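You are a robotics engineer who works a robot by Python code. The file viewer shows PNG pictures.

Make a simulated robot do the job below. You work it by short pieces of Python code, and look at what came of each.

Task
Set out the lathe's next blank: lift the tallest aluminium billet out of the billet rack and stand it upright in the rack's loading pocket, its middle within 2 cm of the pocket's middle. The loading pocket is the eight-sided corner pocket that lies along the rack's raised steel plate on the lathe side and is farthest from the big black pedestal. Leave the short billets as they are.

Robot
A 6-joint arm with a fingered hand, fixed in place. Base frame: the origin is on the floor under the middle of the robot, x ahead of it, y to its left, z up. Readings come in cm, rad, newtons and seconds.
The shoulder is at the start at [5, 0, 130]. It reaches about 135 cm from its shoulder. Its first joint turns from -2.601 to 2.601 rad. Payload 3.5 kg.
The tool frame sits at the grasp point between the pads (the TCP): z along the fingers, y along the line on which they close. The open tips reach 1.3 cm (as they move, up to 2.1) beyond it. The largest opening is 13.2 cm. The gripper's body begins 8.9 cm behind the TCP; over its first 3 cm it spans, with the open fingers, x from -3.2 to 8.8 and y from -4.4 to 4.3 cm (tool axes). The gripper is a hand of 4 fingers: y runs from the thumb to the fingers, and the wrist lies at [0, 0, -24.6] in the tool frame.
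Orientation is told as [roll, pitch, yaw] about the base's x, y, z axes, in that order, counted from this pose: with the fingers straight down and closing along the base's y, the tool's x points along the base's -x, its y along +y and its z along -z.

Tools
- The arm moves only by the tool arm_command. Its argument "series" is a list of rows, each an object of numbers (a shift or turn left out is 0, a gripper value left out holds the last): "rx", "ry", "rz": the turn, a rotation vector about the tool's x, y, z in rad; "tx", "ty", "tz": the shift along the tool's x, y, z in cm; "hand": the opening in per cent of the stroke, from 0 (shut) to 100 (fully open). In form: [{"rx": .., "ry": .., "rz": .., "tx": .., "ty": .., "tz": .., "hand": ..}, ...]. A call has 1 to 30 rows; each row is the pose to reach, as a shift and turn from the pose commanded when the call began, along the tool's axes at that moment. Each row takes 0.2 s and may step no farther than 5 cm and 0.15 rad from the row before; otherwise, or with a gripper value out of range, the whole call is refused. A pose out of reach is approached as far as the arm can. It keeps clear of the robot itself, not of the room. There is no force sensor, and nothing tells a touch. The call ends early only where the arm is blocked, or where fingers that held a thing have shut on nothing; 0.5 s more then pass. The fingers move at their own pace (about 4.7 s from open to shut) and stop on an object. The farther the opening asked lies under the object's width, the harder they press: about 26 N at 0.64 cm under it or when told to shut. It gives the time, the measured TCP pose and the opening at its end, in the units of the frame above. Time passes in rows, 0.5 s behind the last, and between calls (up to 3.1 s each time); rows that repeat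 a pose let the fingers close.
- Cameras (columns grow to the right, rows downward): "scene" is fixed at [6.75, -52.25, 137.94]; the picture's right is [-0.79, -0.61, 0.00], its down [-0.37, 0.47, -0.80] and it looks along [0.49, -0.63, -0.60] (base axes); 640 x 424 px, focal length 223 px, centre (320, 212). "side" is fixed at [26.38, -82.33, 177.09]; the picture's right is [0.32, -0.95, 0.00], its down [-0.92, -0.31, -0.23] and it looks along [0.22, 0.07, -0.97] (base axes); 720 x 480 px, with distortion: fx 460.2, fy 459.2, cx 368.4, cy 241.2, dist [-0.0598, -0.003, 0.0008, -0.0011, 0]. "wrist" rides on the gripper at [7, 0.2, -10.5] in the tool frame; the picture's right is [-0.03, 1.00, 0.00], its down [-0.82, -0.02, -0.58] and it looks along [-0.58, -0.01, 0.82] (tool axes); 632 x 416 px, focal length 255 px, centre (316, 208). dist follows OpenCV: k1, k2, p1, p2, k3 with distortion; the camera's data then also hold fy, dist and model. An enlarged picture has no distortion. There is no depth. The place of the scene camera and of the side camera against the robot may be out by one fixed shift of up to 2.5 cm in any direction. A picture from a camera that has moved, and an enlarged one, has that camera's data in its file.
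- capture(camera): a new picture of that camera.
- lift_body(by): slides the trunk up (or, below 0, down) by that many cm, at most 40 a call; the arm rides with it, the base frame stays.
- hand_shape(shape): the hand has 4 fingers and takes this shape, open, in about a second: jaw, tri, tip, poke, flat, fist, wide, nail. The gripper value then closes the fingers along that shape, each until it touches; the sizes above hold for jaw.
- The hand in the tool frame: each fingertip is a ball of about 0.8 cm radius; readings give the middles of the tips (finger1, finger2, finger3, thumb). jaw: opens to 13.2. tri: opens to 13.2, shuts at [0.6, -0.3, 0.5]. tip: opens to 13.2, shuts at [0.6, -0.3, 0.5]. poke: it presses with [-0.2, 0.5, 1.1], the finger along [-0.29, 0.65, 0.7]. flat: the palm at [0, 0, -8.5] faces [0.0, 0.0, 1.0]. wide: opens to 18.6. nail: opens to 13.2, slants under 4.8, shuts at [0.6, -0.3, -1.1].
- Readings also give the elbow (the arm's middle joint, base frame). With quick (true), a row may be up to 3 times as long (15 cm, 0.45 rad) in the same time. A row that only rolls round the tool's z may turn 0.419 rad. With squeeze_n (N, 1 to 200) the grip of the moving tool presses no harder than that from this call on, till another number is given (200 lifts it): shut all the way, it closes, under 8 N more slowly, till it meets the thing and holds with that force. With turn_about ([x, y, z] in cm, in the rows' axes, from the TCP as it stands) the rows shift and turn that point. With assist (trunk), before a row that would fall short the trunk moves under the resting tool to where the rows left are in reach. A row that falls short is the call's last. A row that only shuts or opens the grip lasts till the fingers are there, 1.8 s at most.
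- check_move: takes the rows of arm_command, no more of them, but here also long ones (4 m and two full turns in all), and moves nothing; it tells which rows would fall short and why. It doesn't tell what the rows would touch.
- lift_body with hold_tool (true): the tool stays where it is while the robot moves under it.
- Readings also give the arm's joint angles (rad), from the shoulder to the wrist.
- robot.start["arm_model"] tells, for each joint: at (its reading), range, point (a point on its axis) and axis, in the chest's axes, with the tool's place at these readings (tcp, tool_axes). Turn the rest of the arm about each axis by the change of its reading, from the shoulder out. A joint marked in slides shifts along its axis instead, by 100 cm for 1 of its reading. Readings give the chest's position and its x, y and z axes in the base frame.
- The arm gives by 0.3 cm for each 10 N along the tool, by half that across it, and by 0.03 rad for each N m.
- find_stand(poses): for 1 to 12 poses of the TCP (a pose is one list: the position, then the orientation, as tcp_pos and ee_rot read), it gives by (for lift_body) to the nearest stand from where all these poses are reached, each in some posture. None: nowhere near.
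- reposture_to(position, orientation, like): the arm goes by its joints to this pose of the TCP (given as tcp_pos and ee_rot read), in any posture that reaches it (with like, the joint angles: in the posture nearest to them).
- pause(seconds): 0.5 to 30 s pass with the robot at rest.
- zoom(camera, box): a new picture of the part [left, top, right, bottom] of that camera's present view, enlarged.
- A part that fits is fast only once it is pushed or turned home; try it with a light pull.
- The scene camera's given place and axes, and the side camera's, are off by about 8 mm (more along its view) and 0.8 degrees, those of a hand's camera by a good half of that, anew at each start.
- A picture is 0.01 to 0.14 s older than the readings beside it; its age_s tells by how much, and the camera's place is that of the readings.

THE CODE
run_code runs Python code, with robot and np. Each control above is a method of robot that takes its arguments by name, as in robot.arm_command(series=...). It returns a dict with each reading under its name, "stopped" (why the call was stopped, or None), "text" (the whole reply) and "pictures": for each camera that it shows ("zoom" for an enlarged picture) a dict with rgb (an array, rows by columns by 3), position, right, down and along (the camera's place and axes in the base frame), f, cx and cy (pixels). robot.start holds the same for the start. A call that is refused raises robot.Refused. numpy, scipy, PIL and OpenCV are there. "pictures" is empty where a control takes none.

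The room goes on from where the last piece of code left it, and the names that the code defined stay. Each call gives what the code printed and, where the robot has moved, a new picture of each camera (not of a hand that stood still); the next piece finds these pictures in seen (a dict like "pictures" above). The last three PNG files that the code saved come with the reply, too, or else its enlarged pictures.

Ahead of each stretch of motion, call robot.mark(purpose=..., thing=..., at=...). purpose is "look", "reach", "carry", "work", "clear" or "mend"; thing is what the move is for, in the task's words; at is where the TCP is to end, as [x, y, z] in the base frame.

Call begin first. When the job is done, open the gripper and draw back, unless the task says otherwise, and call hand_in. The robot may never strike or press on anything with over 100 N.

Request:
begin()

```text
The code runs in /workdir/runs/start0.
time: 0.0
tcp_pos: [67.72, -44.06, 105.3]
ee_rot: [0.0, 0.0, 0.0]
gripper_width: 13.18
shape: jaw
fingertips: [[1.79, 7.45, 0.47], [-1.81, 7.39, 0.48], [-1.8, -7.42, 0.44], [1.77, -7.39, 0.53]]
joint angles: [0.613, 0.0, 0.127, 0.159, 0.0, -1.571, -2.183]
elbow: [59.46, -38.37, 130.03]
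trunk travel left (down, up): [-96.5, 0.5]
chest position: [0.04, -0.14, 130.06]
chest axes: [[1.0, 0.0, 0.0], [0.0, 1.0, 0.0], [0.0, 0.0, 1.0]]
at 0 s; pictures: scene, wrist, side
```

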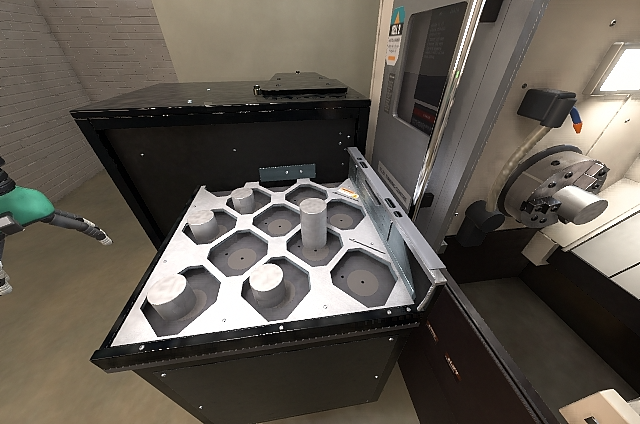

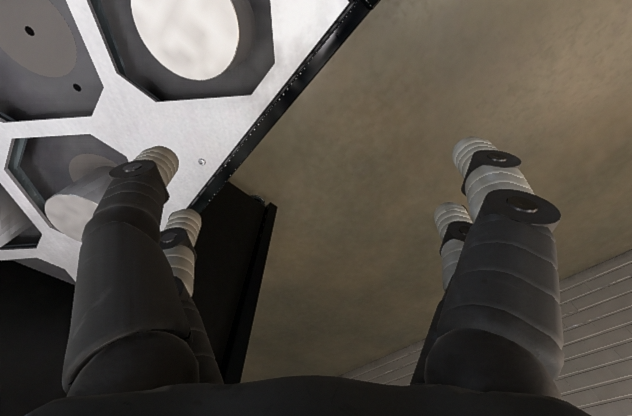

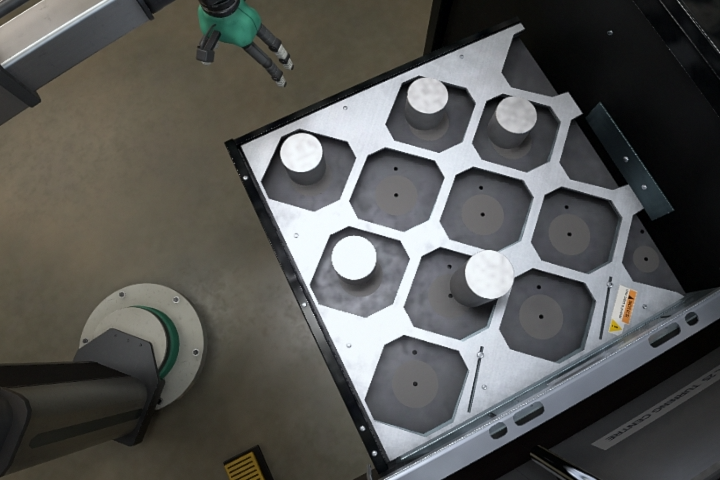

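```python
from PIL import Image
print(robot.start.keys())
print(robot.start['arm_model'])
for k,v in robot.start['pictures'].items():
    print(k,{a:b for a,b in v.items() if a!='rgb'})
z1=robot.zoom(camera='side',box=[350,220,560,360])
z2=robot.zoom(camera='side',box=[330,320,510,440])
z3=robot.zoom(camera='scene',box=[260,180,440,320])
for z in (z1,z2,z3):
    print({a:(b if a!='rgb' else b.shape) for a,b in z['pictures']['zoom'].items()})
```

```text
dict_keys(['stopped', 'text', 'time', 'tcp_pos', 'ee_rot', 'gripper_width', 'shape', 'fingertips', 'joint angles', 'elbow', 'trunk travel left (down, up)', 'chest position', 'chest axes', 'pictures', 'arm_model'])
{'at': [0.61279, 0.00017, 0.12723, 0.15882, 0.0, -1.5708, -2.18358], 'range': [[-2.56563, 2.56563], [0.0, 0.0], [0.0, 0.31416], [0.0, 0.31416], [-2.86234, 2.86234], [-2.00713, 2.00713], [-3.00197, 3.00197]], 'point': [[5.0, 0.0, -11.0], [5.0, 0.0, 0.0], [44.87, -28.03, 0.0], [59.5, -38.31, 0.0], [59.5, -38.31, 0.0], [67.68, -44.06, 0.0], [67.68, -44.06, -6.5]], 'axis': [[0.0, 0.0, -1.0], [0.0, 0.0, 0.0], [0.8181, -0.5751, 0.0], [0.8181, -0.5751, 0.0], [0.8181, -0.5751, 0.0], [-0.5751, -0.8181, 0.0], [0.0, 0.0, -1.0]], 'slides': [False, False, True, True, False, False, False], 'tcp': [67.68, -44.06, -24.63], 'tool_axes': [[-1.0, 0.0, 0.0], [-0.0001, 1.0, 0.0], [0.0, 0.0, -1.0]]}
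scene {'position': array([  6.75, -52.25, 137.94]), 'right': array([-0.7893, -0.614 ,  0.    ]), 'down': array([-0.3656,  0.47  , -0.8034]), 'along': array([ 0.4933, -0.6341, -0.5954]), 'f': 223.3, 'cx': 320.0, 'cy': 212.0, 'age_s': 0.084}
wrist {'position': array([ 60.71, -43.92, 115.97]), 'right': array([ 0.0251,  0.9997, -0.0013]), 'down': array([ 0.815 , -0.0196,  0.5792]), 'along': array([ 0.579 , -0.0156, -0.8151]), 'f': 255.3, 'cx': 316.0, 'cy': 208.0, 'age_s': 0.05}
side {'position': array([ 26.38, -82.33, 177.09]), 'right': array([ 0.3204, -0.9473,  0.    ]), 'down': array([-0.9218, -0.3118, -0.2303]), 'along': array([ 0.2182,  0.0738, -0.9731]), 'f': 460.2, 'cx': 368.4, 'cy': 241.2, 'fy': 459.2, 'dist': array([-0.0598, -0.003 ,  0.0008, -0.0011,  0.    ]), 'model': 'radial', 'age_s': 0.111}
{'position': array([ 26.38, -82.33, 177.09]), 'right': array([ 0.3204, -0.9473,  0.    ]), 'down': array([-0.9218, -0.3118, -0.2303]), 'along': array([ 0.2182,  0.0738, -0.9731]), 'f': 1554.8, 'cx': 62.0, 'cy': 73.3, 'age_s': 0.111, 'rgb': (482, 720, 3)}
{'position': array([ 26.38, -82.33, 177.09]), 'right': array([ 0.3204, -0.9473,  0.    ]), 'down': array([-0.9218, -0.3118, -0.2303]), 'along': array([ 0.2182,  0.0738, -0.9731]), 'f': 1795.3, 'cx': 154.0, 'cy': -308.8, 'age_s': 0.111, 'rgb': (482, 720, 3)}
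{'position': array([  6.75, -52.25, 137.94]), 'right': array([-0.7893, -0.614 ,  0.    ]), 'down': array([-0.3656,  0.47  , -0.8034]), 'along': array([ 0.4933, -0.6341, -0.5954]), 'f': 676.3, 'cx': 229.1, 'cy': 96.9, 'age_s': 0.084, 'rgb': (424, 640, 3)}
at 0 s; pictures: 002_zoom.png, 003_zoom.png, 004_zoom.png
```

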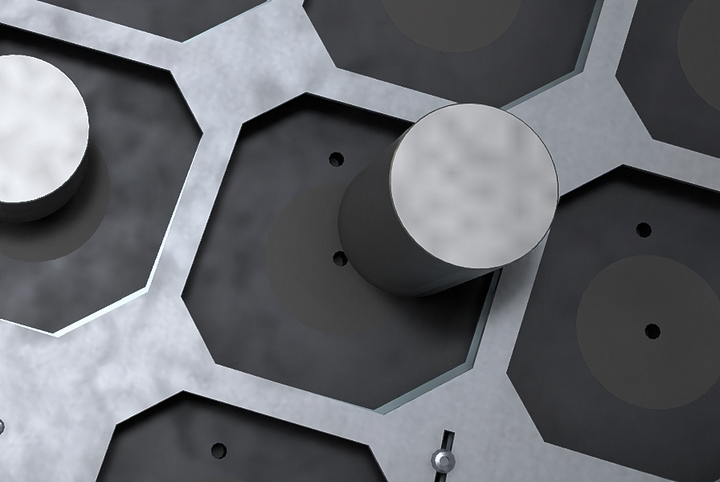

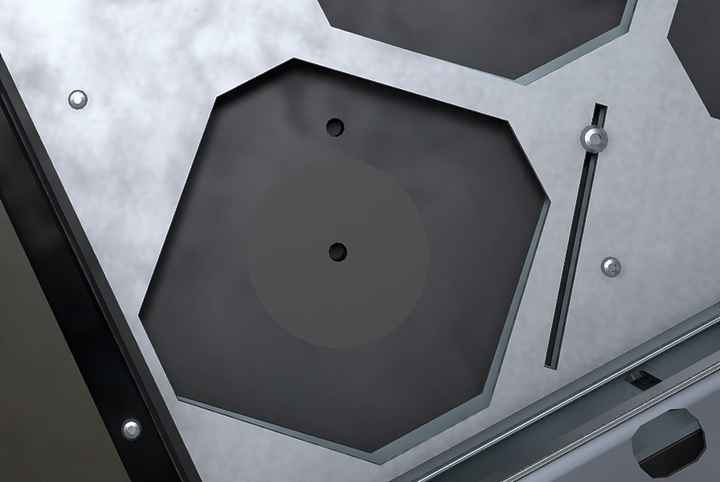

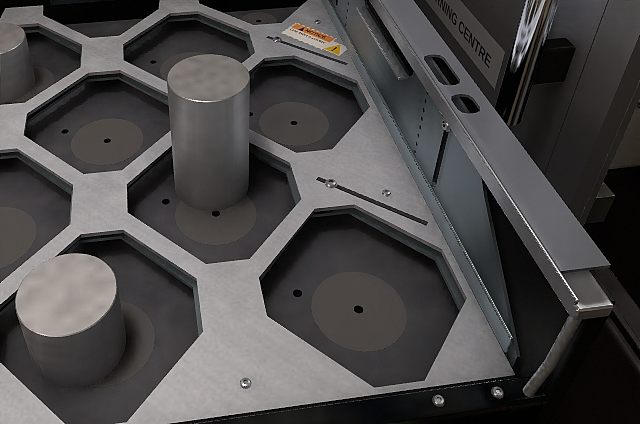

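```python
import cv2
def ray(c,u,v):
    if 'dist' in c:
        K=np.array([[c['f'],0,c['cx']],[0,c['fy'],c['cy']],[0,0,1]])
        x,y=cv2.undistortPoints(np.array([[[u,v]]],float),K,np.array(c['dist']))[0,0]
    else:
        x=(u-c['cx'])/c['f'];y=(v-c['cy'])/c['f']
    d=c['along']+x*c['right']+y*c['down']
    return np.array(c['position'],float),d/np.linalg.norm(d)
def tri(*rays):
    A=np.zeros((3,3));b=np.zeros(3)
    for p,d in rays:
        M=np.eye(3)-np.outer(d,d);A+=M;b+=M@p
    X=np.linalg.solve(A,b)
    return X,[np.linalg.norm(np.cross(X-p,d)) for p,d in rays]
def onz(r,z):
    p,d=r;return p+d*(z-p[2])/d[2]
Z1=z1['pictures']['zoom'];Z2=z2['pictures']['zoom'];Z3=z3['pictures']['zoom']
np.set_printoptions(precision=2,suppress=True)
print('target centre',tri(ray(Z2,338,252),ray(Z3,359,309.5)))
print('target hole2',tri(ray(Z2,335,127),ray(Z3,297.5,293.5)))
print('billet pocket centre',tri(ray(Z1,340,258.5),ray(Z3,216,213.5)))
print('billet pocket hole2',tri(ray(Z1,336,159),ray(Z3,165.5,201.5)))
print('next pocket centre',tri(ray(Z1,652.5,331),ray(Z3,294,122.5)))
print('billet top',tri(ray(Z1,474,186),ray(Z3,208.5,78)))
print('screw',tri(ray(Z2,77.5,99),ray(Z3,246,383)))
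print('screw',tri(ray(Z2,611,267),ray(Z3,387,193)))
S=robot.start['pictures']
z4=robot.zoom(camera='side',box=[220,90,430,230])
z5=robot.zoom(camera='scene',box=[100,200,310,340])
z6=robot.zoom(camera='wrist',box=[0,0,316,280])
```

```text
target centre (array([ 22.65, -93.75,  79.49]), [np.float64(0.31348910486141374), np.float64(0.31348910486144194)])
target hole2 (array([ 28.7 , -91.72,  79.28]), [np.float64(0.2526820196468825), np.float64(0.25268201964688575)])
billet pocket centre (array([ 42.45, -95.38,  79.34]), [np.float64(0.14573455774375998), np.float64(0.14573455774374966)])
billet pocket hole2 (array([ 48.55, -93.34,  79.16]), [np.float64(0.08180740454108998), np.float64(0.08180740454108369)])
next pocket centre (array([  44.28, -114.84,   79.88]), [np.float64(0.09636940944252244), np.float64(0.09636940944254087)])
billet top (array([ 45.85, -98.81,  95.49]), [np.float64(0.013372804496856678), np.float64(0.013372804496835894)])
screw (array([ 25.69, -78.52,  83.1 ]), [np.float64(0.28978777662600314), np.float64(0.28978777662600774)])
screw (array([  26.53, -106.23,   83.91]), [np.float64(0.24079694738722576), np.float64(0.24079694738723442)])
at 0 s; pictures: 005_zoom.png, 006_zoom.png, 007_zoom.png
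```

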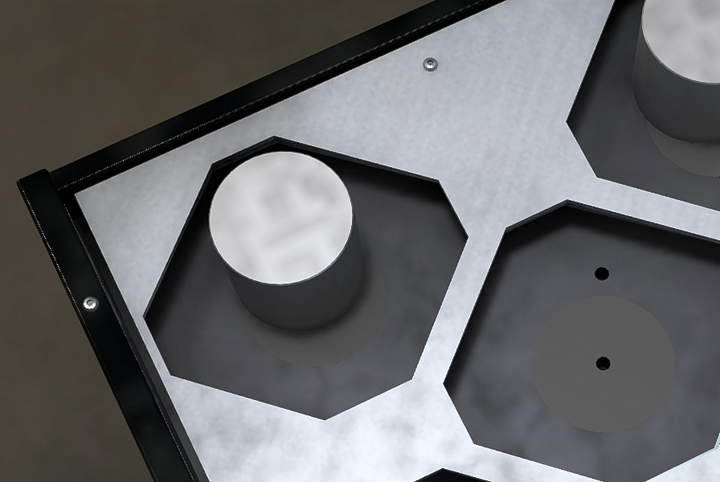

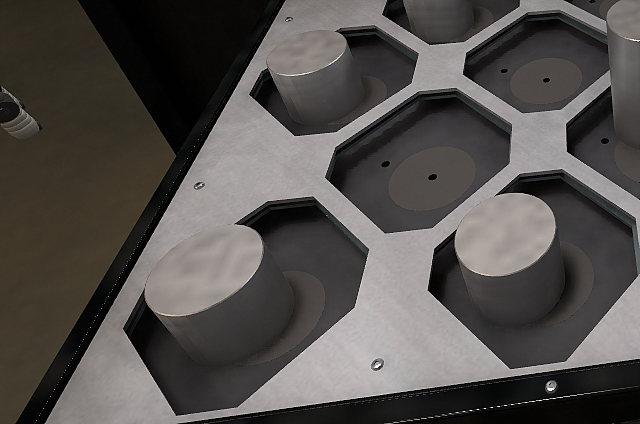

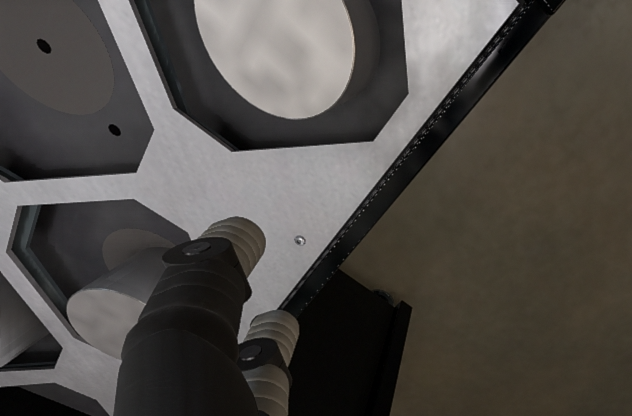

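```python
Z4=z4['pictures']['zoom'];Z5=z5['pictures']['zoom'];Z6=z6['pictures']['zoom']
pts={'screw':((430.5,64.5),(199,185.5),(300,240.5)),'c':((603,363),(432.5,177),(44,46)),'h2':((601.5,273.5),(385.5,164),(114.5,130)),
'corner1':((439,180),(271,201),(375,141)),'corner2':((468,237),(314,197),(232,151))}
for k,(a,b,c) in pts.items():
    X,e=tri(ray(Z4,*a),ray(Z5,*b))
    print(k,X,np.array(e),'wrist at that z',onz(ray(Z6,*c),X[2]), 'side+wrist',tri(ray(Z4,*a),ray(Z6,*c))[0],'scene+wrist',tri(ray(Z5,*b),ray(Z6,*c))[0])
z7=robot.zoom(camera='side',box=[185,0,335,100])
z8=robot.zoom(camera='scene',box=[0,180,180,300])
Z7=z7['pictures']['zoom'];Z8=z8['pictures']['zoom']
def proj(c,X):
    d=np.array(X)-c['position'];return np.array([c['cx']+c['f']*(d@c['right'])/(d@c['along']),c['cy']+c['f']*(d@c['down'])/(d@c['along'])])
R0=np.diag([-1,1,-1.])
for t in robot.start['fingertips']:
    X=np.array(robot.start['tcp_pos'])+R0@np.array(t)
    print(X,proj(Z7,X),proj(Z8,X),proj(S['wrist'],X))
```

```text
screw [ 75.88 -59.9   82.2 ] [0.16 0.16] wrist at that z [ 76.16 -60.78  82.2 ] side+wrist [ 75.53 -60.26  83.11] scene+wrist [ 75.61 -60.02  82.87]
c [ 60.66 -77.34  78.57] [0. 0.] wrist at that z [ 60.27 -78.49  78.57] side+wrist [ 60.27 -77.4   79.74] scene+wrist [ 60.16 -77.27  79.45]
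h2 [ 66.74 -75.25  78.48] [0.05 0.05] wrist at that z [ 66.6  -76.4   78.48] side+wrist [ 66.34 -75.38  79.6 ] scene+wrist [ 66.3  -75.22  79.33]
corner1 [ 68.   -63.41  82.16] [0.06 0.06] wrist at that z [ 67.39 -52.    82.16] side+wrist [ 73.89 -58.24  62.46] scene+wrist [ 68.24 -58.15  80.35]
corner2 [ 64.82 -66.49  82.23] [0.02 0.02] wrist at that z [ 67.86 -64.16  82.23] side+wrist [ 67.59 -66.04  78.29] scene+wrist [ 68.95 -67.19  77.94]
[ 65.93 -36.61 104.83] [ 87.02 264.55] [ -8.87 362.31] [474.72 158.14]
[ 69.53 -36.67 104.82] [124.73 190.1 ] [-12.27 325.36] [451.68 218.66]
[ 69.52 -51.48 104.86] [470.98 294.49] [344.14 175.84] [185.04 223.98]
[ 65.95 -51.45 104.77] [437.62 372.07] [361.7  200.74] [162.54 164.99]
at 0 s; pictures: 008_zoom.png, 009_zoom.png
```

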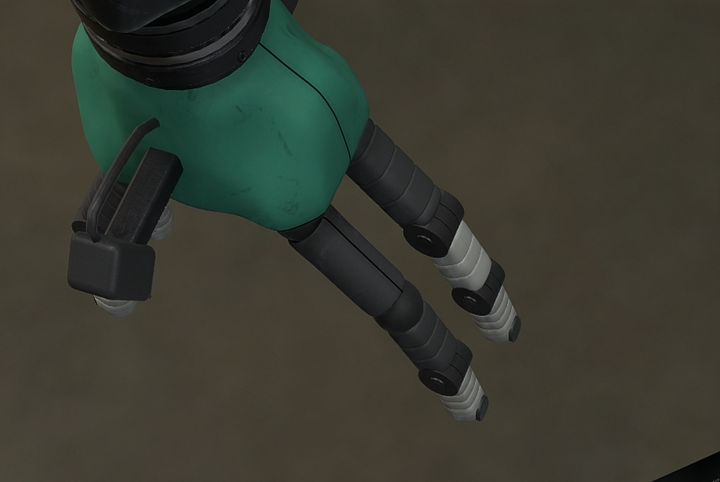

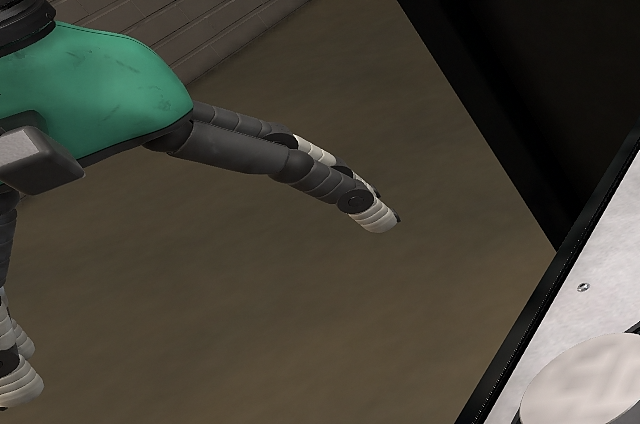

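```python
z9=robot.zoom(camera='side',box=[430,235,550,315])
z10=robot.zoom(camera='scene',box=[265,190,365,260])
z11=robot.zoom(camera='side',box=[370,290,720,480])
Z9=z9['pictures']['zoom'];Z10=z10['pictures']['zoom'];Z11=z11['pictures']['zoom']
def onx(r,x):
    p,d=r;return p+d*(x-p[0])/d[0]
tcp0=np.array(robot.start['tcp_pos'])
for x,pp in ((65.95,[(310,228),(397,312),(444,366),(466,405)]),(69.52,[(358,145),(435,222),(479,286),(500,326)])):
    for p in pp:
        print(R0@(onx(ray(Z7,p[0]-29,p[1]-32),x)-tcp0))
```

```text
[ 1.77 -3.32 -8.1 ]
[ 1.77 -5.71 -4.46]
[ 1.77 -6.95 -1.74]
[ 1.77 -7.35  0.61]
[-1.8  -3.74 -8.27]
[-1.8  -5.94 -5.1 ]
[-1.8  -7.01 -1.88]
[-1.8  -7.43  0.4 ]
at 0 s; pictures: 010_zoom.png, 011_zoom.png, 012_zoom.png
```

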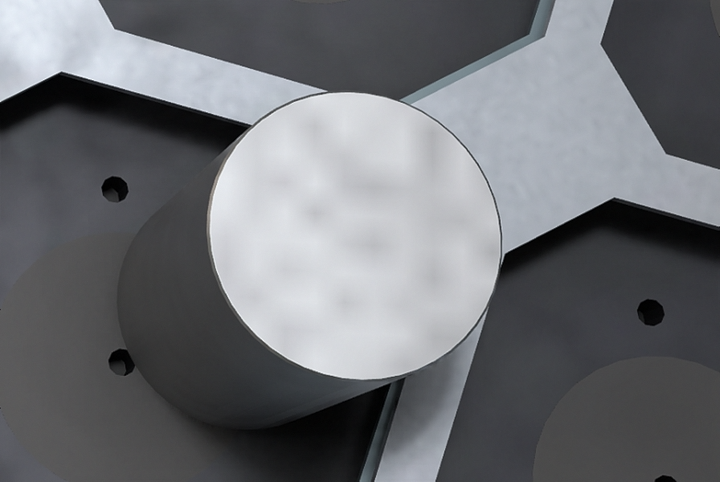

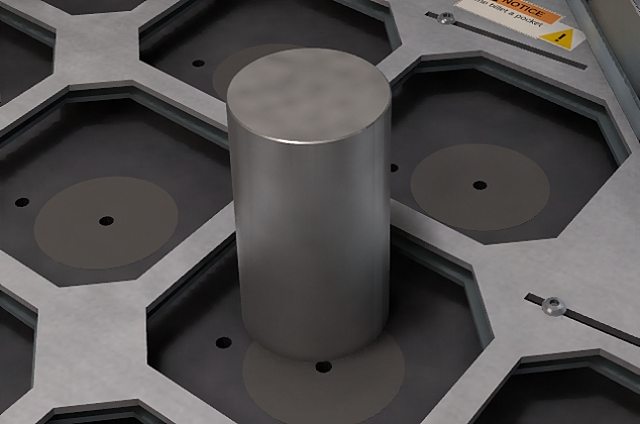

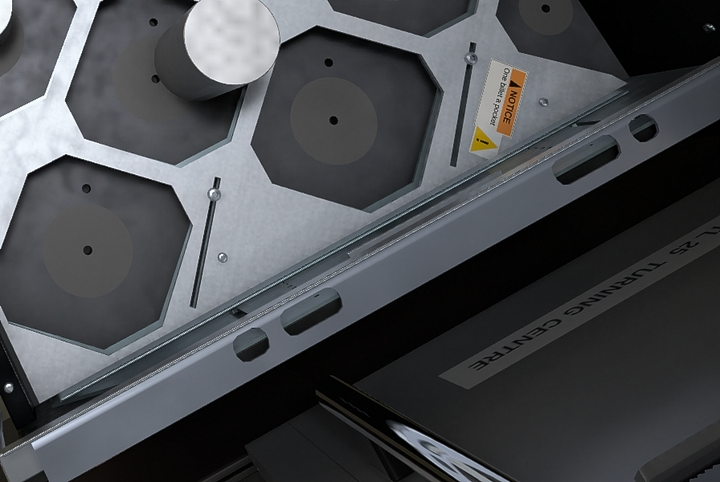

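```python
from scipy.optimize import least_squares
from scipy.spatial.transform import Rotation as Rot
obs=[ # name, camera id, pic, u, v, sigma px
('tc','side',Z2,338,252,1),('tc','scene',Z3,359,309.5,1),
('th','side',Z2,335,127,1),('th','scene',Z3,297.5,293.5,1),
('bc','side',Z1,340,258.5,1),('bc','scene',Z3,216,213.5,1),('bc','side',Z9,121,362,1.5),('bc','scene',Z10,323.5,367,1),
('bh','side',Z1,336,159,1),('bh','scene',Z3,165.5,201.5,1),('bh','side',Z9,115,189,1.5),('bh','scene',Z10,223.5,342.5,1),
('nc','side',Z1,652.5,331,1),('nc','scene',Z3,294,122.5,1),('nc','scene',Z10,480,185,1),
('nh','side',Z1,643.5,230,1),('nh','scene',Z10,392,168,2),
('c','side',Z4,603,363,1),('c','scene',Z5,432.5,177,1),('c','wrist',Z6,44,46,1),
('h2','side',Z4,601.5,273.5,1),('h2','scene',Z5,385.5,164,1),('h2','wrist',Z6,114.5,130,1),
('s0','side',Z4,430.5,64.5,1),('s0','scene',Z5,199,185.5,1),('s0','wrist',Z6,300,240.5,1),
('s1','side',Z2,77.5,99,1),('s1','scene',Z3,246,383,1),('s1','scene',Z5,377,364.5,1),
('s2','side',Z2,611,267,1),('s2','scene',Z3,387,193,1),
('k1','side',Z4,439,180,1.5),('k1','scene',Z5,271,201,1.5),('k1','wrist',Z6,232,151,1.5),
('k2','side',Z4,468,237,1.5),('k2','scene',Z5,314,197,1.5),('k2','wrist',Z6,173,109,1.5),
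('k3','side',Z4,275,136,1.5),('k3','wrist',Z6,375,141,1.5),
('k4','side',Z4,213,163,1.5),('k4','wrist',Z6,409,92,1.5),
('top','side',Z9,355,235.5,1.5),('top','scene',Z10,309,94,1.5),
]
tips=[tcp0+R0@np.array(t) for t in robot.start['fingertips']]
fixed=[('side',Z7,500,326,tips[2],5),('side',Z7,466,405,tips[3],5),('scene',Z8,378,218,tips[3],4),('side',Z7,114,296,tips[0],6),('scene',Z8,22,383,tips[0],6)]
floor=['tc','th','bc','bh','nc','nh','c','h2'];scr=['s0','s1','s2'];plate=['k1','k2','k3','k4']
def corr(c,cid,p):
    i={'side':0,'scene':6,'wrist':12}[cid]
    c=dict(c);t=p[i:i+3];r=p[i+3:i+6]
    if cid=='wrist':
        B=np.array([c['right'],c['down'],c['along']]).T;t=B@t;r=B@r
    else: t=t+p[18:21]
    R=Rot.from_rotvec(r).as_matrix()
    c['position']=c['position']+t
    for k in('right','down','along'):c[k]=R@c[k]
    return c
def solve():
    names=sorted({o[0] for o in obs})
    X0=[tri(*[ray(o[2],o[3],o[4]) for o in obs if o[0]==n])[0] for n in names]
    def res(p):
        P=dict(zip(names,p[21:].reshape(-1,3)));r=[]
        for n,cid,c,u,v,s in obs: r+=list((proj(corr(c,cid,p),P[n])-[u,v])/s)
        for cid,c,u,v,X,s in fixed: r+=list((proj(corr(c,cid,p),X)-[u,v])/s)
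        for i,k in((0,1),(6,1),(12,.6)): r+=list(p[i:i+3]/(.6*k))+list(p[i+3:i+6]/(.009*k))
        r+=list(p[18:21]/1.2)
        for g in(floor,scr,plate):
            z=np.array([P[n][2] for n in g]);r+=list((z-z.mean())/.05)
        return np.array(r)
    s=least_squares(res,np.r_[np.zeros(21),np.ravel(X0)])
    C=np.linalg.inv(s.jac.T@s.jac);sd=np.sqrt(np.diag(C))[21:].reshape(-1,3)
    P=dict(zip(names,s.x[21:].reshape(-1,3)))
    print('cost',s.cost,len(s.fun));print((s.x[:21].reshape(-1,3)*np.array([1,57,1,57,1,57,1])[:,None]))
    for n,e in zip(names,sd):print(n,P[n],e)
    return s.x,P
p,P=solve()
c9=corr(Z9,'side',p);zt=P['top'][2];zf=P['tc'][2]
e=[onz(ray(c9,*q),zt) for q in[(207,232),(503,240),(352,91),(358,380)]]
print('diam',np.linalg.norm(e[0]-e[1]),np.linalg.norm(e[2]-e[3]),'height',zt-zf)
c11=corr(Z11,'side',p);c3=corr(Z3,'scene',p)
for a,b in (((251,344),(466,104)),((312,311),(442,70)),((33,443),(560,271))):
    print('rail',tri(ray(c11,*a),ray(c3,*b)))
c2=corr(Z2,'side',p)
octo=np.array([onz(ray(c2,*q),P['k1'][2]) for q in[(294,57),(509,120),(551,202),(489,406),(380,465),(177,400),(138,316),(216,96)]])
print(octo,octo.mean(0))
```

```text
cost 29191.863570604448 132
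[[  5.62   4.76   0.76]
 [  6.3    3.77  -2.44]
 [ -4.74  -5.83  -3.66]
 [  2.82 -13.78   8.98]
 [ -0.12   0.25  -2.42]
 [  0.91  -2.6    2.2 ]
 [  3.5   -4.27 -11.6 ]]
bc [ 42.42 -84.16  89.73] [0.27 0.35 0.29]
bh [ 47.13 -82.77  89.8 ] [0.25 0.34 0.29]
c [ 57.08 -70.91  89.76] [0.19 0.23 0.29]
h2 [ 61.89 -69.33  89.83] [0.19 0.22 0.29]
k1 [ 63.76 -60.42  92.01] [0.19 0.17 0.27]
k2 [ 61.05 -62.92  92.02] [0.18 0.18 0.27]
k3 [ 64.11 -50.9   92.07] [0.18 0.15 0.28]
k4 [ 61.7  -48.17  92.11] [0.17 0.15 0.28]
nc [ 44.17 -97.62  90.12] [0.3  0.47 0.3 ]
nh [ 48.06 -96.85  90.02] [0.29 0.47 0.3 ]
s0 [ 69.85 -57.64  92.66] [0.2  0.15 0.26]
s1 [ 31.29 -68.97  92.92] [0.32 0.26 0.26]
s2 [ 30.35 -91.97  92.51] [0.37 0.42 0.27]
tc [ 27.35 -82.35  89.96] [0.37 0.36 0.29]
th [ 31.97 -81.02  89.82] [0.33 0.34 0.29]
top [ 46.13 -88.6   98.62] [0.27 0.37 0.24]
diam 7.057199537151815 7.111170332863852 height 8.665522704074846
rail (array([ 25.78, -94.35,  99.15]), [np.float64(0.01717983151200029), np.float64(0.017179831511994068)])
rail (array([ 29.3 , -97.63,  99.15]), [np.float64(0.2526142468428941), np.float64(0.2526142468429009)])
rail (array([ 14.95, -82.05, 101.01]), [np.float64(0.6591559087900983), np.float64(0.6591559087900903)])
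[[ 34.59 -78.32  92.01]
 [ 34.59 -87.13  92.01]
 [ 32.01 -89.43  92.01]
 [ 23.97 -88.97  92.01]
 [ 20.65 -85.54  92.01]
 [ 20.57 -77.38  92.01]
 [ 23.14 -75.02  92.01]
 [ 32.22 -75.7   92.01]] [ 27.72 -82.19  92.01]
at 0 s; pictures: none, as the robot has not moved
```

```python
obs=[o for o in obs if not(o[0]=='s1' and o[2] is Z5)]
p,P=solve()
def report():
    c9=corr(Z9,'side',p);zt=P['top'][2];zf=P['tc'][2]
    e=[onz(ray(c9,*q),zt) for q in[(207,232),(503,240),(352,91),(358,380)]]
    print('diam',np.linalg.norm(e[0]-e[1]),np.linalg.norm(e[2]-e[3]),'height',zt-zf)
    c11=corr(Z11,'side',p);c3=corr(Z3,'scene',p)
    for a,b in (((251,344),(466,104)),((312,311),(442,70)),((33,443),(560,271))):
        print('rail',tri(ray(c11,*a),ray(c3,*b)))
    c2=corr(Z2,'side',p)
    octo=np.array([onz(ray(c2,*q),P['k1'][2]) for q in[(294,57),(509,120),(551,202),(489,406),(380,465),(177,400),(138,316),(216,96)]])
    print(octo,octo.mean(0))
report()
```

```text
cost 6.7907884321102685 130
[[-0.04  0.24  0.43]
 [ 0.04  0.28  0.29]
 [ 0.23 -0.12 -0.2 ]
 [ 0.33 -0.23 -0.34]
 [ 0.1   0.15  0.16]
 [-0.08  0.04 -0.01]
 [ 0.78  0.49  0.95]]
bc [ 42.9  -94.4   80.68] [0.31 0.5  0.45]
bh [ 48.89 -92.36  80.67] [0.29 0.47 0.45]
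c [ 60.59 -76.4   80.67] [0.25 0.32 0.45]
h2 [ 66.54 -74.35  80.67] [0.28 0.3  0.45]
k1 [ 67.64 -62.67  84.59] [0.26 0.21 0.4 ]
k2 [ 64.56 -65.75  84.59] [0.25 0.23 0.4 ]
k3 [ 67.16 -51.34  84.58] [0.25 0.17 0.41]
k4 [ 63.98 -48.26  84.6 ] [0.23 0.17 0.41]
nc [  44.89 -114.06   80.68] [0.37 0.71 0.45]
nh [  50.83 -111.98   80.67] [0.36 0.69 0.45]
s0 [ 75.22 -59.32  84.79] [0.3  0.18 0.39]
s1 [ 26.2  -77.58  84.79] [0.38 0.36 0.4 ]
s2 [  27.15 -105.45   84.79] [0.44 0.61 0.4 ]
tc [ 23.25 -92.84  80.67] [0.44 0.5  0.45]
th [ 29.23 -90.77  80.67] [0.39 0.47 0.45]
top [ 46.32 -97.93  96.69] [0.31 0.49 0.32]
diam 8.990382608328812 8.886790602643716 height 16.016571135920685
rail (array([  21.28, -105.74,   99.79]), [np.float64(0.04295273722254431), np.float64(0.04295273722256532)])
rail (array([  25.44, -109.91,   99.69]), [np.float64(0.030499479753248928), np.float64(0.03049947975324048)])
rail (array([  8.3 , -91.  ,  99.68]), [np.float64(0.026919799674877707), np.float64(0.026919799674875143)])
[[  31.8   -87.36   84.59]
 [  32.36  -98.67   84.59]
 [  29.19 -101.8    84.59]
 [  18.92 -101.6    84.59]
 [  14.59  -97.35   84.59]
 [  14.19  -87.02   84.59]
 [  17.28  -83.92   84.59]
 [  28.65  -84.2    84.59]] [ 23.37 -92.74  84.59]
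at 0 s; pictures: none, as the robot has not moved
```

```python
def Ryaw(y): return Rot.from_euler('z',y).as_matrix()@R0
cmd={'p':tcp0.copy(),'yaw':0.0}
def rows_for(wps):
    R=Ryaw(cmd['yaw']);out=[]
    for w in wps:
        t=R.T@(np.array(w[0])-cmd['p']);r=Rot.from_matrix(R.T@Ryaw(w[1])).as_rotvec()
        d=dict(tx=float(t[0]),ty=float(t[1]),tz=float(t[2]),rx=float(r[0]),ry=float(r[1]),rz=float(r[2]))
        if len(w)>2 and w[2] is not None:d['hand']=float(w[2])
        out.append(d)
    return out
YG=np.radians(-123);YP=np.radians(-135)
r=robot.check_move(series=rows_for([([46.3,-97.9,101.5],YG),([46.3,-97.9,94.2],YG),([46.3,-97.9,102],YG),([23.3,-92.8,102],YP),([23.3,-92.8,94],YP)]))
print(r['text'])
print(robot.find_stand(poses=[[46.3,-97.9,101.5,0,0,YG],[46.3,-97.9,94.2,0,0,YG],[23.3,-92.8,94,0,0,YP]])['text'])
print('handle',tri(ray(corr(Z11,'side',p),322,388),ray(corr(Z3,'scene',p),515,125)))
```

```text
would fall short: row 1, 2, 3, 4, 5 (row 1: the arm can't take that pose from this posture; short by 54.2 cm and 2.007 rad; no clear posture reaches the last pose from here; with assist the robot looks for a place from which the rows are in reach)
fingertips at the last pose, as now bent (base frame): [[29.8, -96.8, 93.6], [27.2, -99.3, 93.6], [16.8, -88.8, 93.6], [19.3, -86.3, 93.6]]
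by: None
handle (array([  18.69, -115.22,   92.39]), [np.float64(0.6145731887843544), np.float64(0.6145731887843437)])
at 0 s; pictures: scene, wrist, side
```

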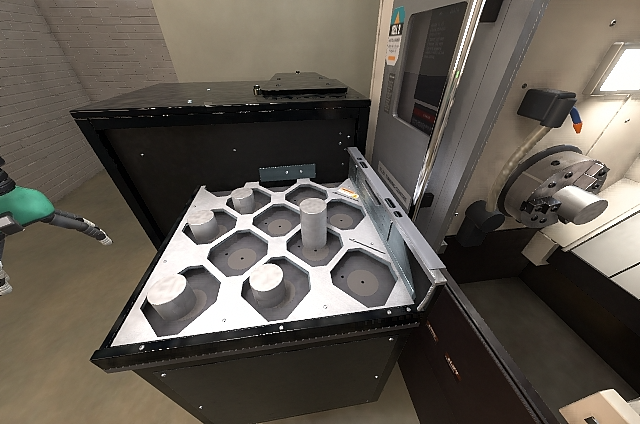

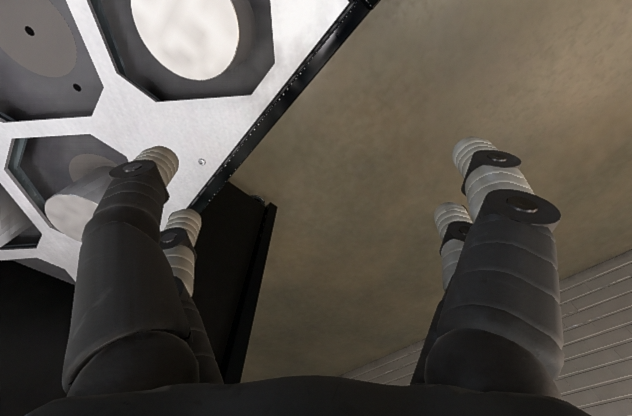

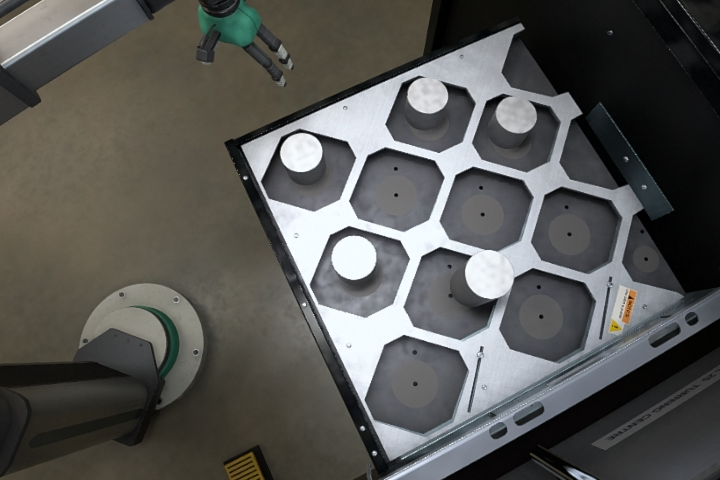

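```python
def chk(w): print(w,'\n  ->',robot.check_move(series=rows_for(w))['text'].split('\n')[0])
chk([([46.3,-97.9,105.3],YG)])
chk([([46.3,-97.9,105.3],0)])
chk([(list(tcp0),YG)])
chk([(list(tcp0-[0,0,1]),0)])
chk([(list(tcp0-[0,0,4]),0)])
chk([(list(tcp0-[0,0,11]),0)])
for q in ([46.3,-97.9,105.3,0,0,YG],[46.3,-97.9,101.5,0,0,YG],[46.3,-97.9,94.2,0,0,YG],[23.3,-92.8,94,0,0,YP]):
    print(q,robot.find_stand(poses=[q])['text'])
```

```text
[([46.3, -97.9, 105.3], np.float64(-2.1467549799530254))] 
  -> every row is in reach
[([46.3, -97.9, 105.3], 0)] 
  -> every row is in reach
[([np.float64(67.72), np.float64(-44.06), np.float64(105.3)], np.float64(-2.1467549799530254))] 
  -> every row is in reach
[([np.float64(67.72), np.float64(-44.06), np.float64(104.3)], 0)] 
  -> would fall short: row 1 (row 1: the arm can't take that pose from this posture; short by 1.0 cm and 0.0 rad; no clear posture reaches the last pose from here; with assist the robot looks for a place from which the rows are in reach)
[([np.float64(67.72), np.float64(-44.06), np.float64(101.3)], 0)] 
  -> would fall short: row 1 (row 1: the arm can't take that pose from this posture; short by 4.0 cm and 0.0 rad; no clear posture reaches the last pose from here; with assist the robot looks for a place from which the rows are in reach)
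[([np.float64(67.72), np.float64(-44.06), np.float64(94.3)], 0)] 
  -> would fall short: row 1 (row 1: the arm can't take that pose from this posture; short by 11.0 cm and 0.0 rad; no clear posture reaches the last pose from here; with assist the robot looks for a place from which the rows are in reach)
[46.3, -97.9, 105.3, 0, 0, np.float64(-2.1467549799530254)] by: None
[46.3, -97.9, 101.5, 0, 0, np.float64(-2.1467549799530254)] by: None
[46.3, -97.9, 94.2, 0, 0, np.float64(-2.1467549799530254)] by: None
[23.3, -92.8, 94, 0, 0, np.float64(-2.356194490192345)] by: None
at 0 s; pictures: scene, wrist, side
```

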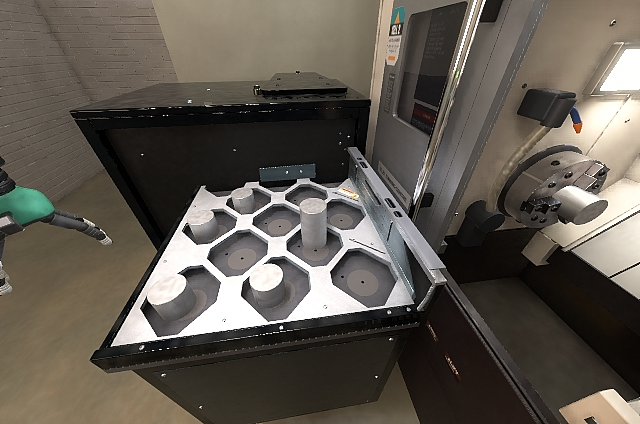

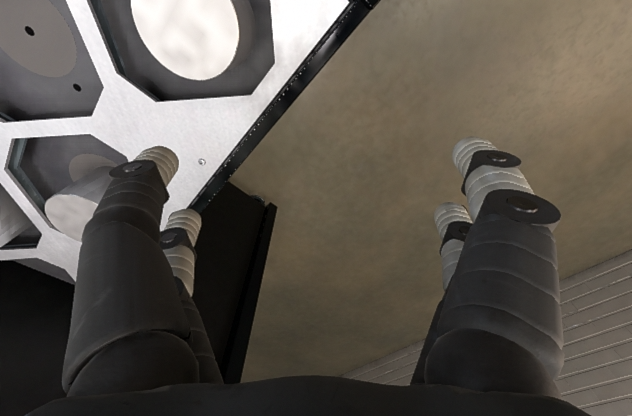

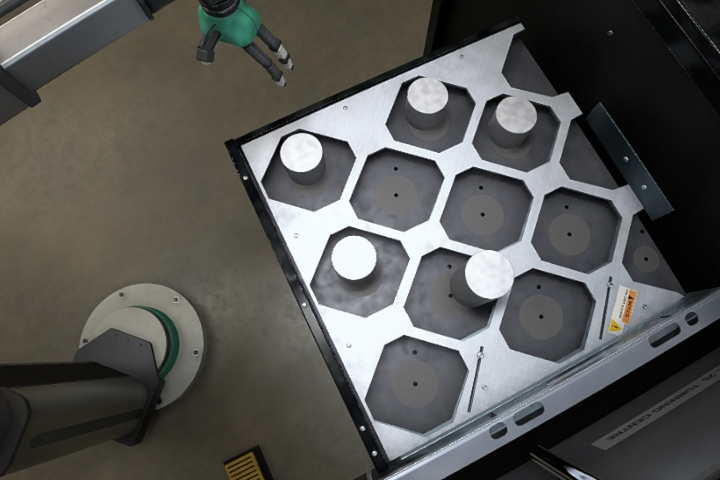

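```python
def line(p1,y1,n,hand=None):
    p0=cmd['p'].copy();y0=cmd['yaw'];w=[]
    for i in range(1,n+1):
        t=i/n;s=t*t*(3-2*t)
        w.append((p0+(np.array(p1)-p0)*s,y0+(y1-y0)*s,hand))
    return w
def go(w,**k):
    r=robot.arm_command(series=rows_for(w),**k)
    cmd['p']=np.array(w[-1][0],float);cmd['yaw']=w[-1][1]
    print(r['text']);return r
w=line([46.3,-97.9,105.3],YG,23,100)
c=robot.check_move(series=rows_for(w))['text'];print(c)
if c.startswith('every'):
    robot.mark(purpose='reach',thing='tallest aluminium billet',at=[46.3,-97.9,94.2])
    r=go(w)
```

```text
every row is in reach
fingertips at the last pose, as now bent (base frame): [[53.4, -100.4, 104.9], [51.5, -103.4, 104.9], [39.1, -95.4, 104.9], [41.0, -92.4, 104.9]]
time: 5.1
tcp_pos: [46.22, -97.91, 105.4]
ee_rot: [-0.005, -0.001, -2.144]
gripper_width: 13.18
shape: jaw
fingertips: [[1.79, 7.45, 0.47], [-1.81, 7.39, 0.48], [-1.8, -7.42, 0.44], [1.77, -7.39, 0.53]]
joint angles: [1.171, 0.0, 0.278, 0.305, -0.005, -1.574, -0.599]
elbow: [42.36, -88.57, 130.23]
joints allow a turn about the tool's z of: [3.491, -2.269]
trunk travel left (down, up): [-96.5, 0.5]
chest position: [0.04, -0.14, 130.06]
chest axes: [[1.0, 0.0, 0.0], [0.0, 1.0, 0.0], [0.0, 0.0, 1.0]]
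at 5 s; pictures: scene, wrist, side
```

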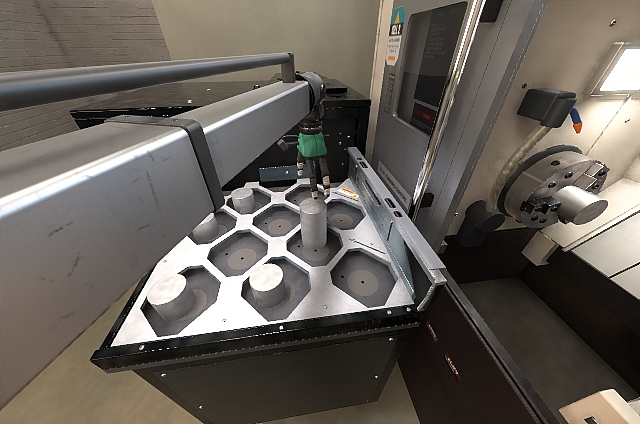

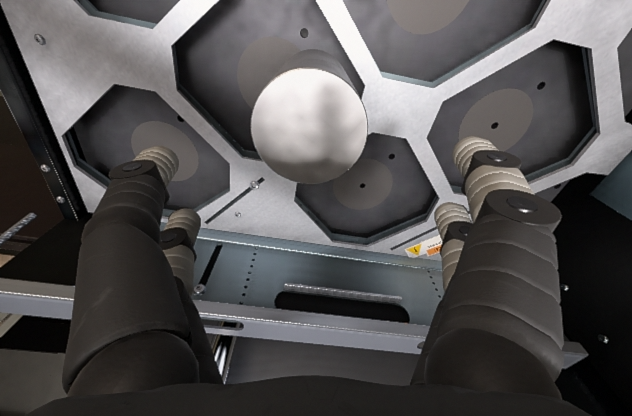

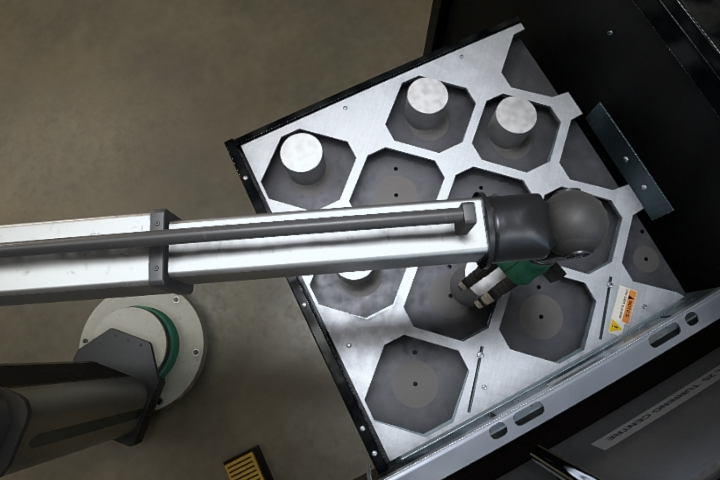

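```python
za=robot.zoom(camera='wrist',box=[160,10,460,230])
zb=robot.zoom(camera='scene',box=[255,140,375,260])
zc=robot.zoom(camera='side',box=[440,240,560,320])
ZA=za['pictures']['zoom'];ZB=zb['pictures']['zoom'];ZC=zc['pictures']['zoom']
W1=seen['wrist']
def tipsof(r):
    R=Rot.from_euler('xyz',r['ee_rot']).as_matrix()@R0
    return [np.array(r['tcp_pos'])+R@np.array(t) for t in r['fingertips']]
r1=r
for X in tipsof(r1): print(X,proj(corr(ZB,'scene',p),X),proj(corr(ZC,'side',p),X))
for n in('bh','nc','nh','th','s2','top'): print(n,proj(corr(ZA,'wrist',p),P[n]))
```

```text
[  53.45 -100.45  104.89] [268.99 120.43] [524.6  -48.95]
[  51.44 -103.44  104.88] [306.04 114.63] [611.05  50.97]
[ 39.01 -95.4  105.  ] [362.45 192.4 ] [210.36 381.18]
[ 40.97 -92.41 104.91] [320.02 201.59] [124.07 277.48]
bh [313.14  45.95]
nc [422.49 334.73]
nh [477.53 279.19]
th [ 77.86 209.13]
s2 [185.86 390.62]
top [329.58 236.3 ]
at 5 s; pictures: 030_zoom.png, 031_zoom.png, 032_zoom.png
```

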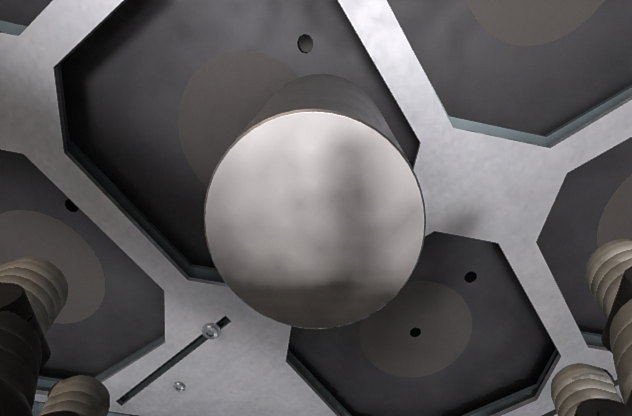

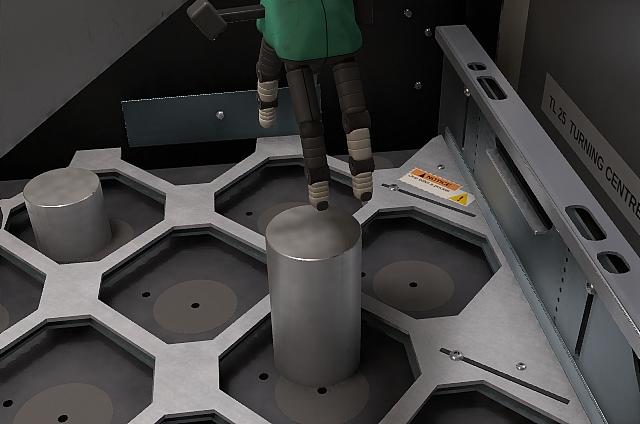

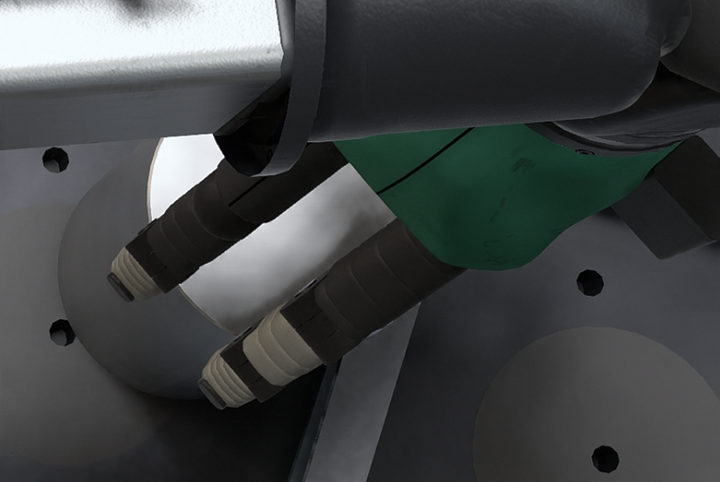

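```python
obs+=[('bh','wrist',ZA,305,43.5,1.5),('nc','wrist',ZA,415.5,332,1.5),('nh','wrist',ZA,470.5,277,1.5),('th','wrist',ZA,71.5,205,2),('s2','wrist',ZA,179.5,386,1.5)]
T1=tipsof(r1)
fixed+=[('side',ZC,224,383,T1[2],6),('side',ZC,133,278,T1[3],6),('scene',ZB,363,190,T1[2],3),('scene',ZB,320,198,T1[3],3),('scene',ZB,268,119,T1[0],3)]
p,P=solve();report()
ca=corr(ZA,'wrist',p)
E=np.array([onz(ray(ca,*q),P['top'][2]-.1)[:2] for q in[(204,218),(426,218),(315,109.5),(315,328),(236.5,141),(393.5,141),(237,296),(393,296)]])
s=least_squares(lambda c:np.linalg.norm(E-c[:2],axis=1)-c[2],[46,-98,4.5]);print(s.x,s.fun)
for X in T1: print(proj(corr(W1,'wrist',p),X))
```

```text
cost 8.952532642987585 150
[[-0.07  0.2   0.35]
 [ 0.2   0.27  0.07]
 [ 0.27 -0.04 -0.17]
 [ 0.4  -0.33 -0.51]
 [ 0.22  0.18  0.03]
 [-0.09  0.09  0.1 ]
 [ 0.81  0.62  0.71]]
bc [ 42.79 -94.06  80.72] [0.08 0.13 0.26]
bh [ 48.76 -92.05  80.72] [0.09 0.12 0.26]
c [ 60.5  -76.21  80.72] [0.11 0.09 0.26]
h2 [ 66.45 -74.17  80.72] [0.13 0.09 0.26]
k1 [ 67.59 -62.54  84.61] [0.14 0.09 0.25]
k2 [ 64.5  -65.61  84.62] [0.13 0.09 0.25]
k3 [ 67.15 -51.22  84.6 ] [0.14 0.11 0.26]
k4 [ 63.98 -48.13  84.62] [0.12 0.11 0.26]
nc [  44.69 -113.62   80.73] [0.12 0.23 0.26]
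nh [  50.61 -111.59   80.72] [0.13 0.22 0.26]
s0 [ 75.2  -59.23  84.78] [0.16 0.09 0.24]
s1 [ 26.22 -77.26  84.78] [0.08 0.09 0.24]
s2 [  27.07 -105.     84.77] [0.12 0.17 0.24]
tc [ 23.22 -92.43  80.72] [0.12 0.13 0.26]
th [ 29.2  -90.38  80.71] [0.1  0.12 0.26]
top [ 46.19 -97.63  96.63] [0.1  0.12 0.22]
diam 8.949777038498892 8.853946621154607 height 15.91445492162336
rail (array([  21.2 , -105.33,   99.67]), [np.float64(0.04919384102481642), np.float64(0.04919384102481322)])
rail (array([  25.34, -109.5 ,   99.58]), [np.float64(0.0357399340682757), np.float64(0.03573993406827493)])
rail (array([  8.32, -90.6 ,  99.57]), [np.float64(0.019608600165841737), np.float64(0.019608600165847485)])
[[  31.76  -87.01   84.61]
 [  32.28  -98.27   84.61]
 [  29.11 -101.38   84.61]
 [  18.89 -101.15   84.61]
 [  14.59  -96.89   84.61]
 [  14.23  -86.61   84.61]
 [  17.31  -83.54   84.61]
 [  28.64  -83.85   84.61]] [ 23.35 -92.34  84.61]
[ 46.01 -97.6    4.49] [ 0.01  0.03 -0.03 -0.01 -0.03  0.04  0.03 -0.04]
[470.98 155.57]
[448.39 216.78]
[179.97 222.98]
[156.38 163.24]
at 5 s; pictures: none, as the robot has not moved
```

```python
robot.mark(purpose='reach',thing='tallest aluminium billet',at=[46.1,-97.6,94.3])
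r=robot.lift_body(by=-11.1);print(r['text']);cmd['p'][2]-=11.1
zb2=robot.zoom(camera='scene',box=[255,160,375,260])
```

```text
time: 6.9
tcp_pos: [46.28, -97.88, 94.3]
ee_rot: [-0.005, -0.001, -2.142]
gripper_width: 13.18
shape: jaw
fingertips: [[1.79, 7.45, 0.47], [-1.81, 7.39, 0.48], [-1.8, -7.42, 0.44], [1.77, -7.39, 0.53]]
joint angles: [1.171, 0.0, 0.278, 0.305, -0.005, -1.574, -0.6]
elbow: [42.34, -88.4, 119.03]
trunk travel left (down, up): [-85.4, 11.6]
chest position: [0.09, -0.03, 118.93]
chest axes: [[1.0, 0.0, 0.0], [0.0, 1.0, 0.0], [0.0, 0.0, 1.0]]
at 7 s; pictures: scene, wrist, side, 034_zoom.png
```

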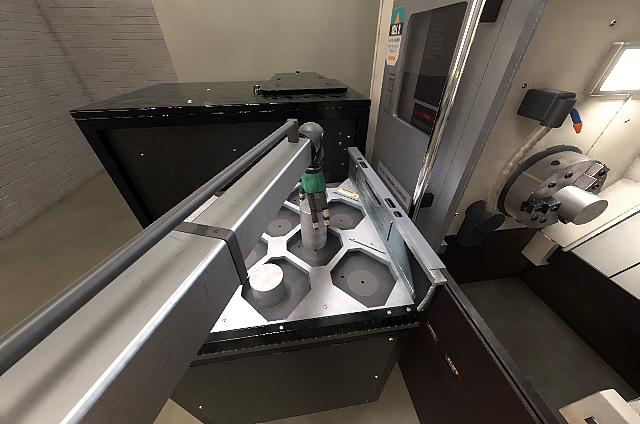

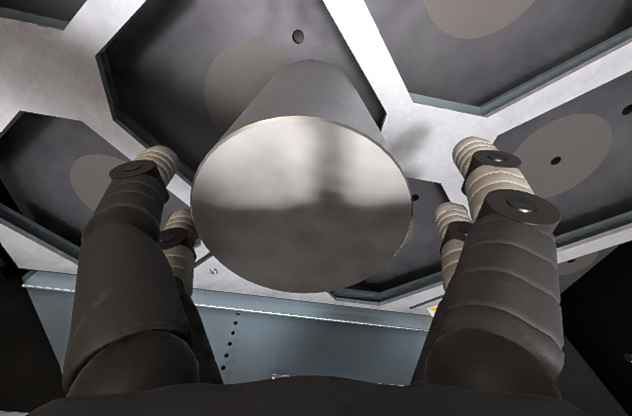

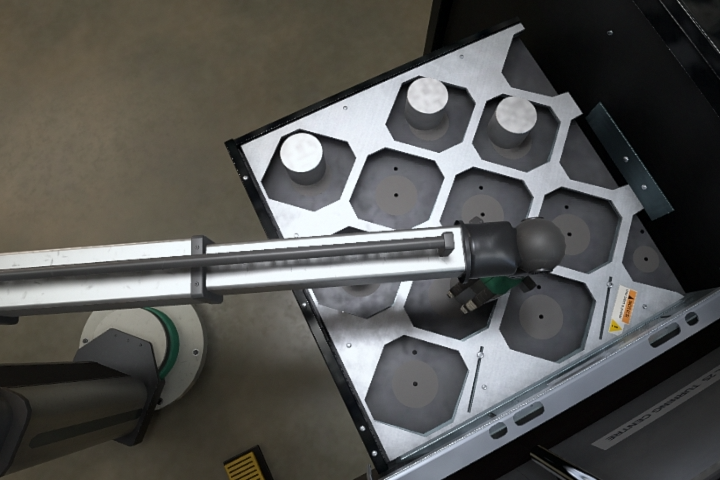

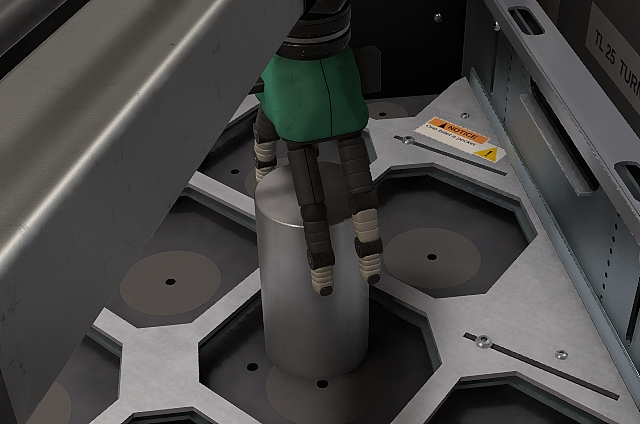

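```python
W2=seen['wrist']
def fitcirc(c,pts,z0):
    c=corr(c,'wrist',p)
    def f(q): return np.array([np.linalg.norm(onz(ray(c,*a),q[2])[:2]-q[:2])-4.48 for a in pts])
    s=least_squares(f,[c['position'][0]-4,c['position'][1]-6,z0]);return s.x,s.fun
B,e=fitcirc(W2,[(190.5,203),(412.5,205),(300,115.5),(302,292.5)],96.5);print(B,e)
g=np.array([B[0],B[1],cmd['p'][2]])
assert np.linalg.norm(g-cmd['p'])<1
robot.mark(purpose='reach',thing='tallest aluminium billet',at=[float(x) for x in g])
r=go([(g,YG,0),(g,YG,0),(g,YG,0)])
zb3=robot.zoom(camera='scene',box=[255,160,375,260])
```

```text
[ 45.9  -97.71  96.62] [ 0.  0. -0. -0.]
time: 7.9
tcp_pos: [45.78, -97.66, 94.35]
ee_rot: [-0.005, -0.001, -2.142]
gripper_width: 11.33
shape: jaw
fingertips: [[1.79, 6.2, 0.51], [-1.82, 6.24, 0.63], [-1.8, -6.15, 0.57], [1.78, -6.36, 0.64]]
joint angles: [1.173, 0.0, 0.276, 0.304, -0.005, -1.574, -0.602]
elbow: [42.31, -88.77, 118.92]
joints allow a turn about the tool's z of: [3.491, -2.269]
trunk travel left (down, up): [-85.4, 11.6]
chest position: [0.09, -0.03, 118.93]
chest axes: [[1.0, 0.0, 0.0], [0.0, 1.0, 0.0], [0.0, 0.0, 1.0]]
at 8 s; pictures: scene, wrist, side, 037_zoom.png
```

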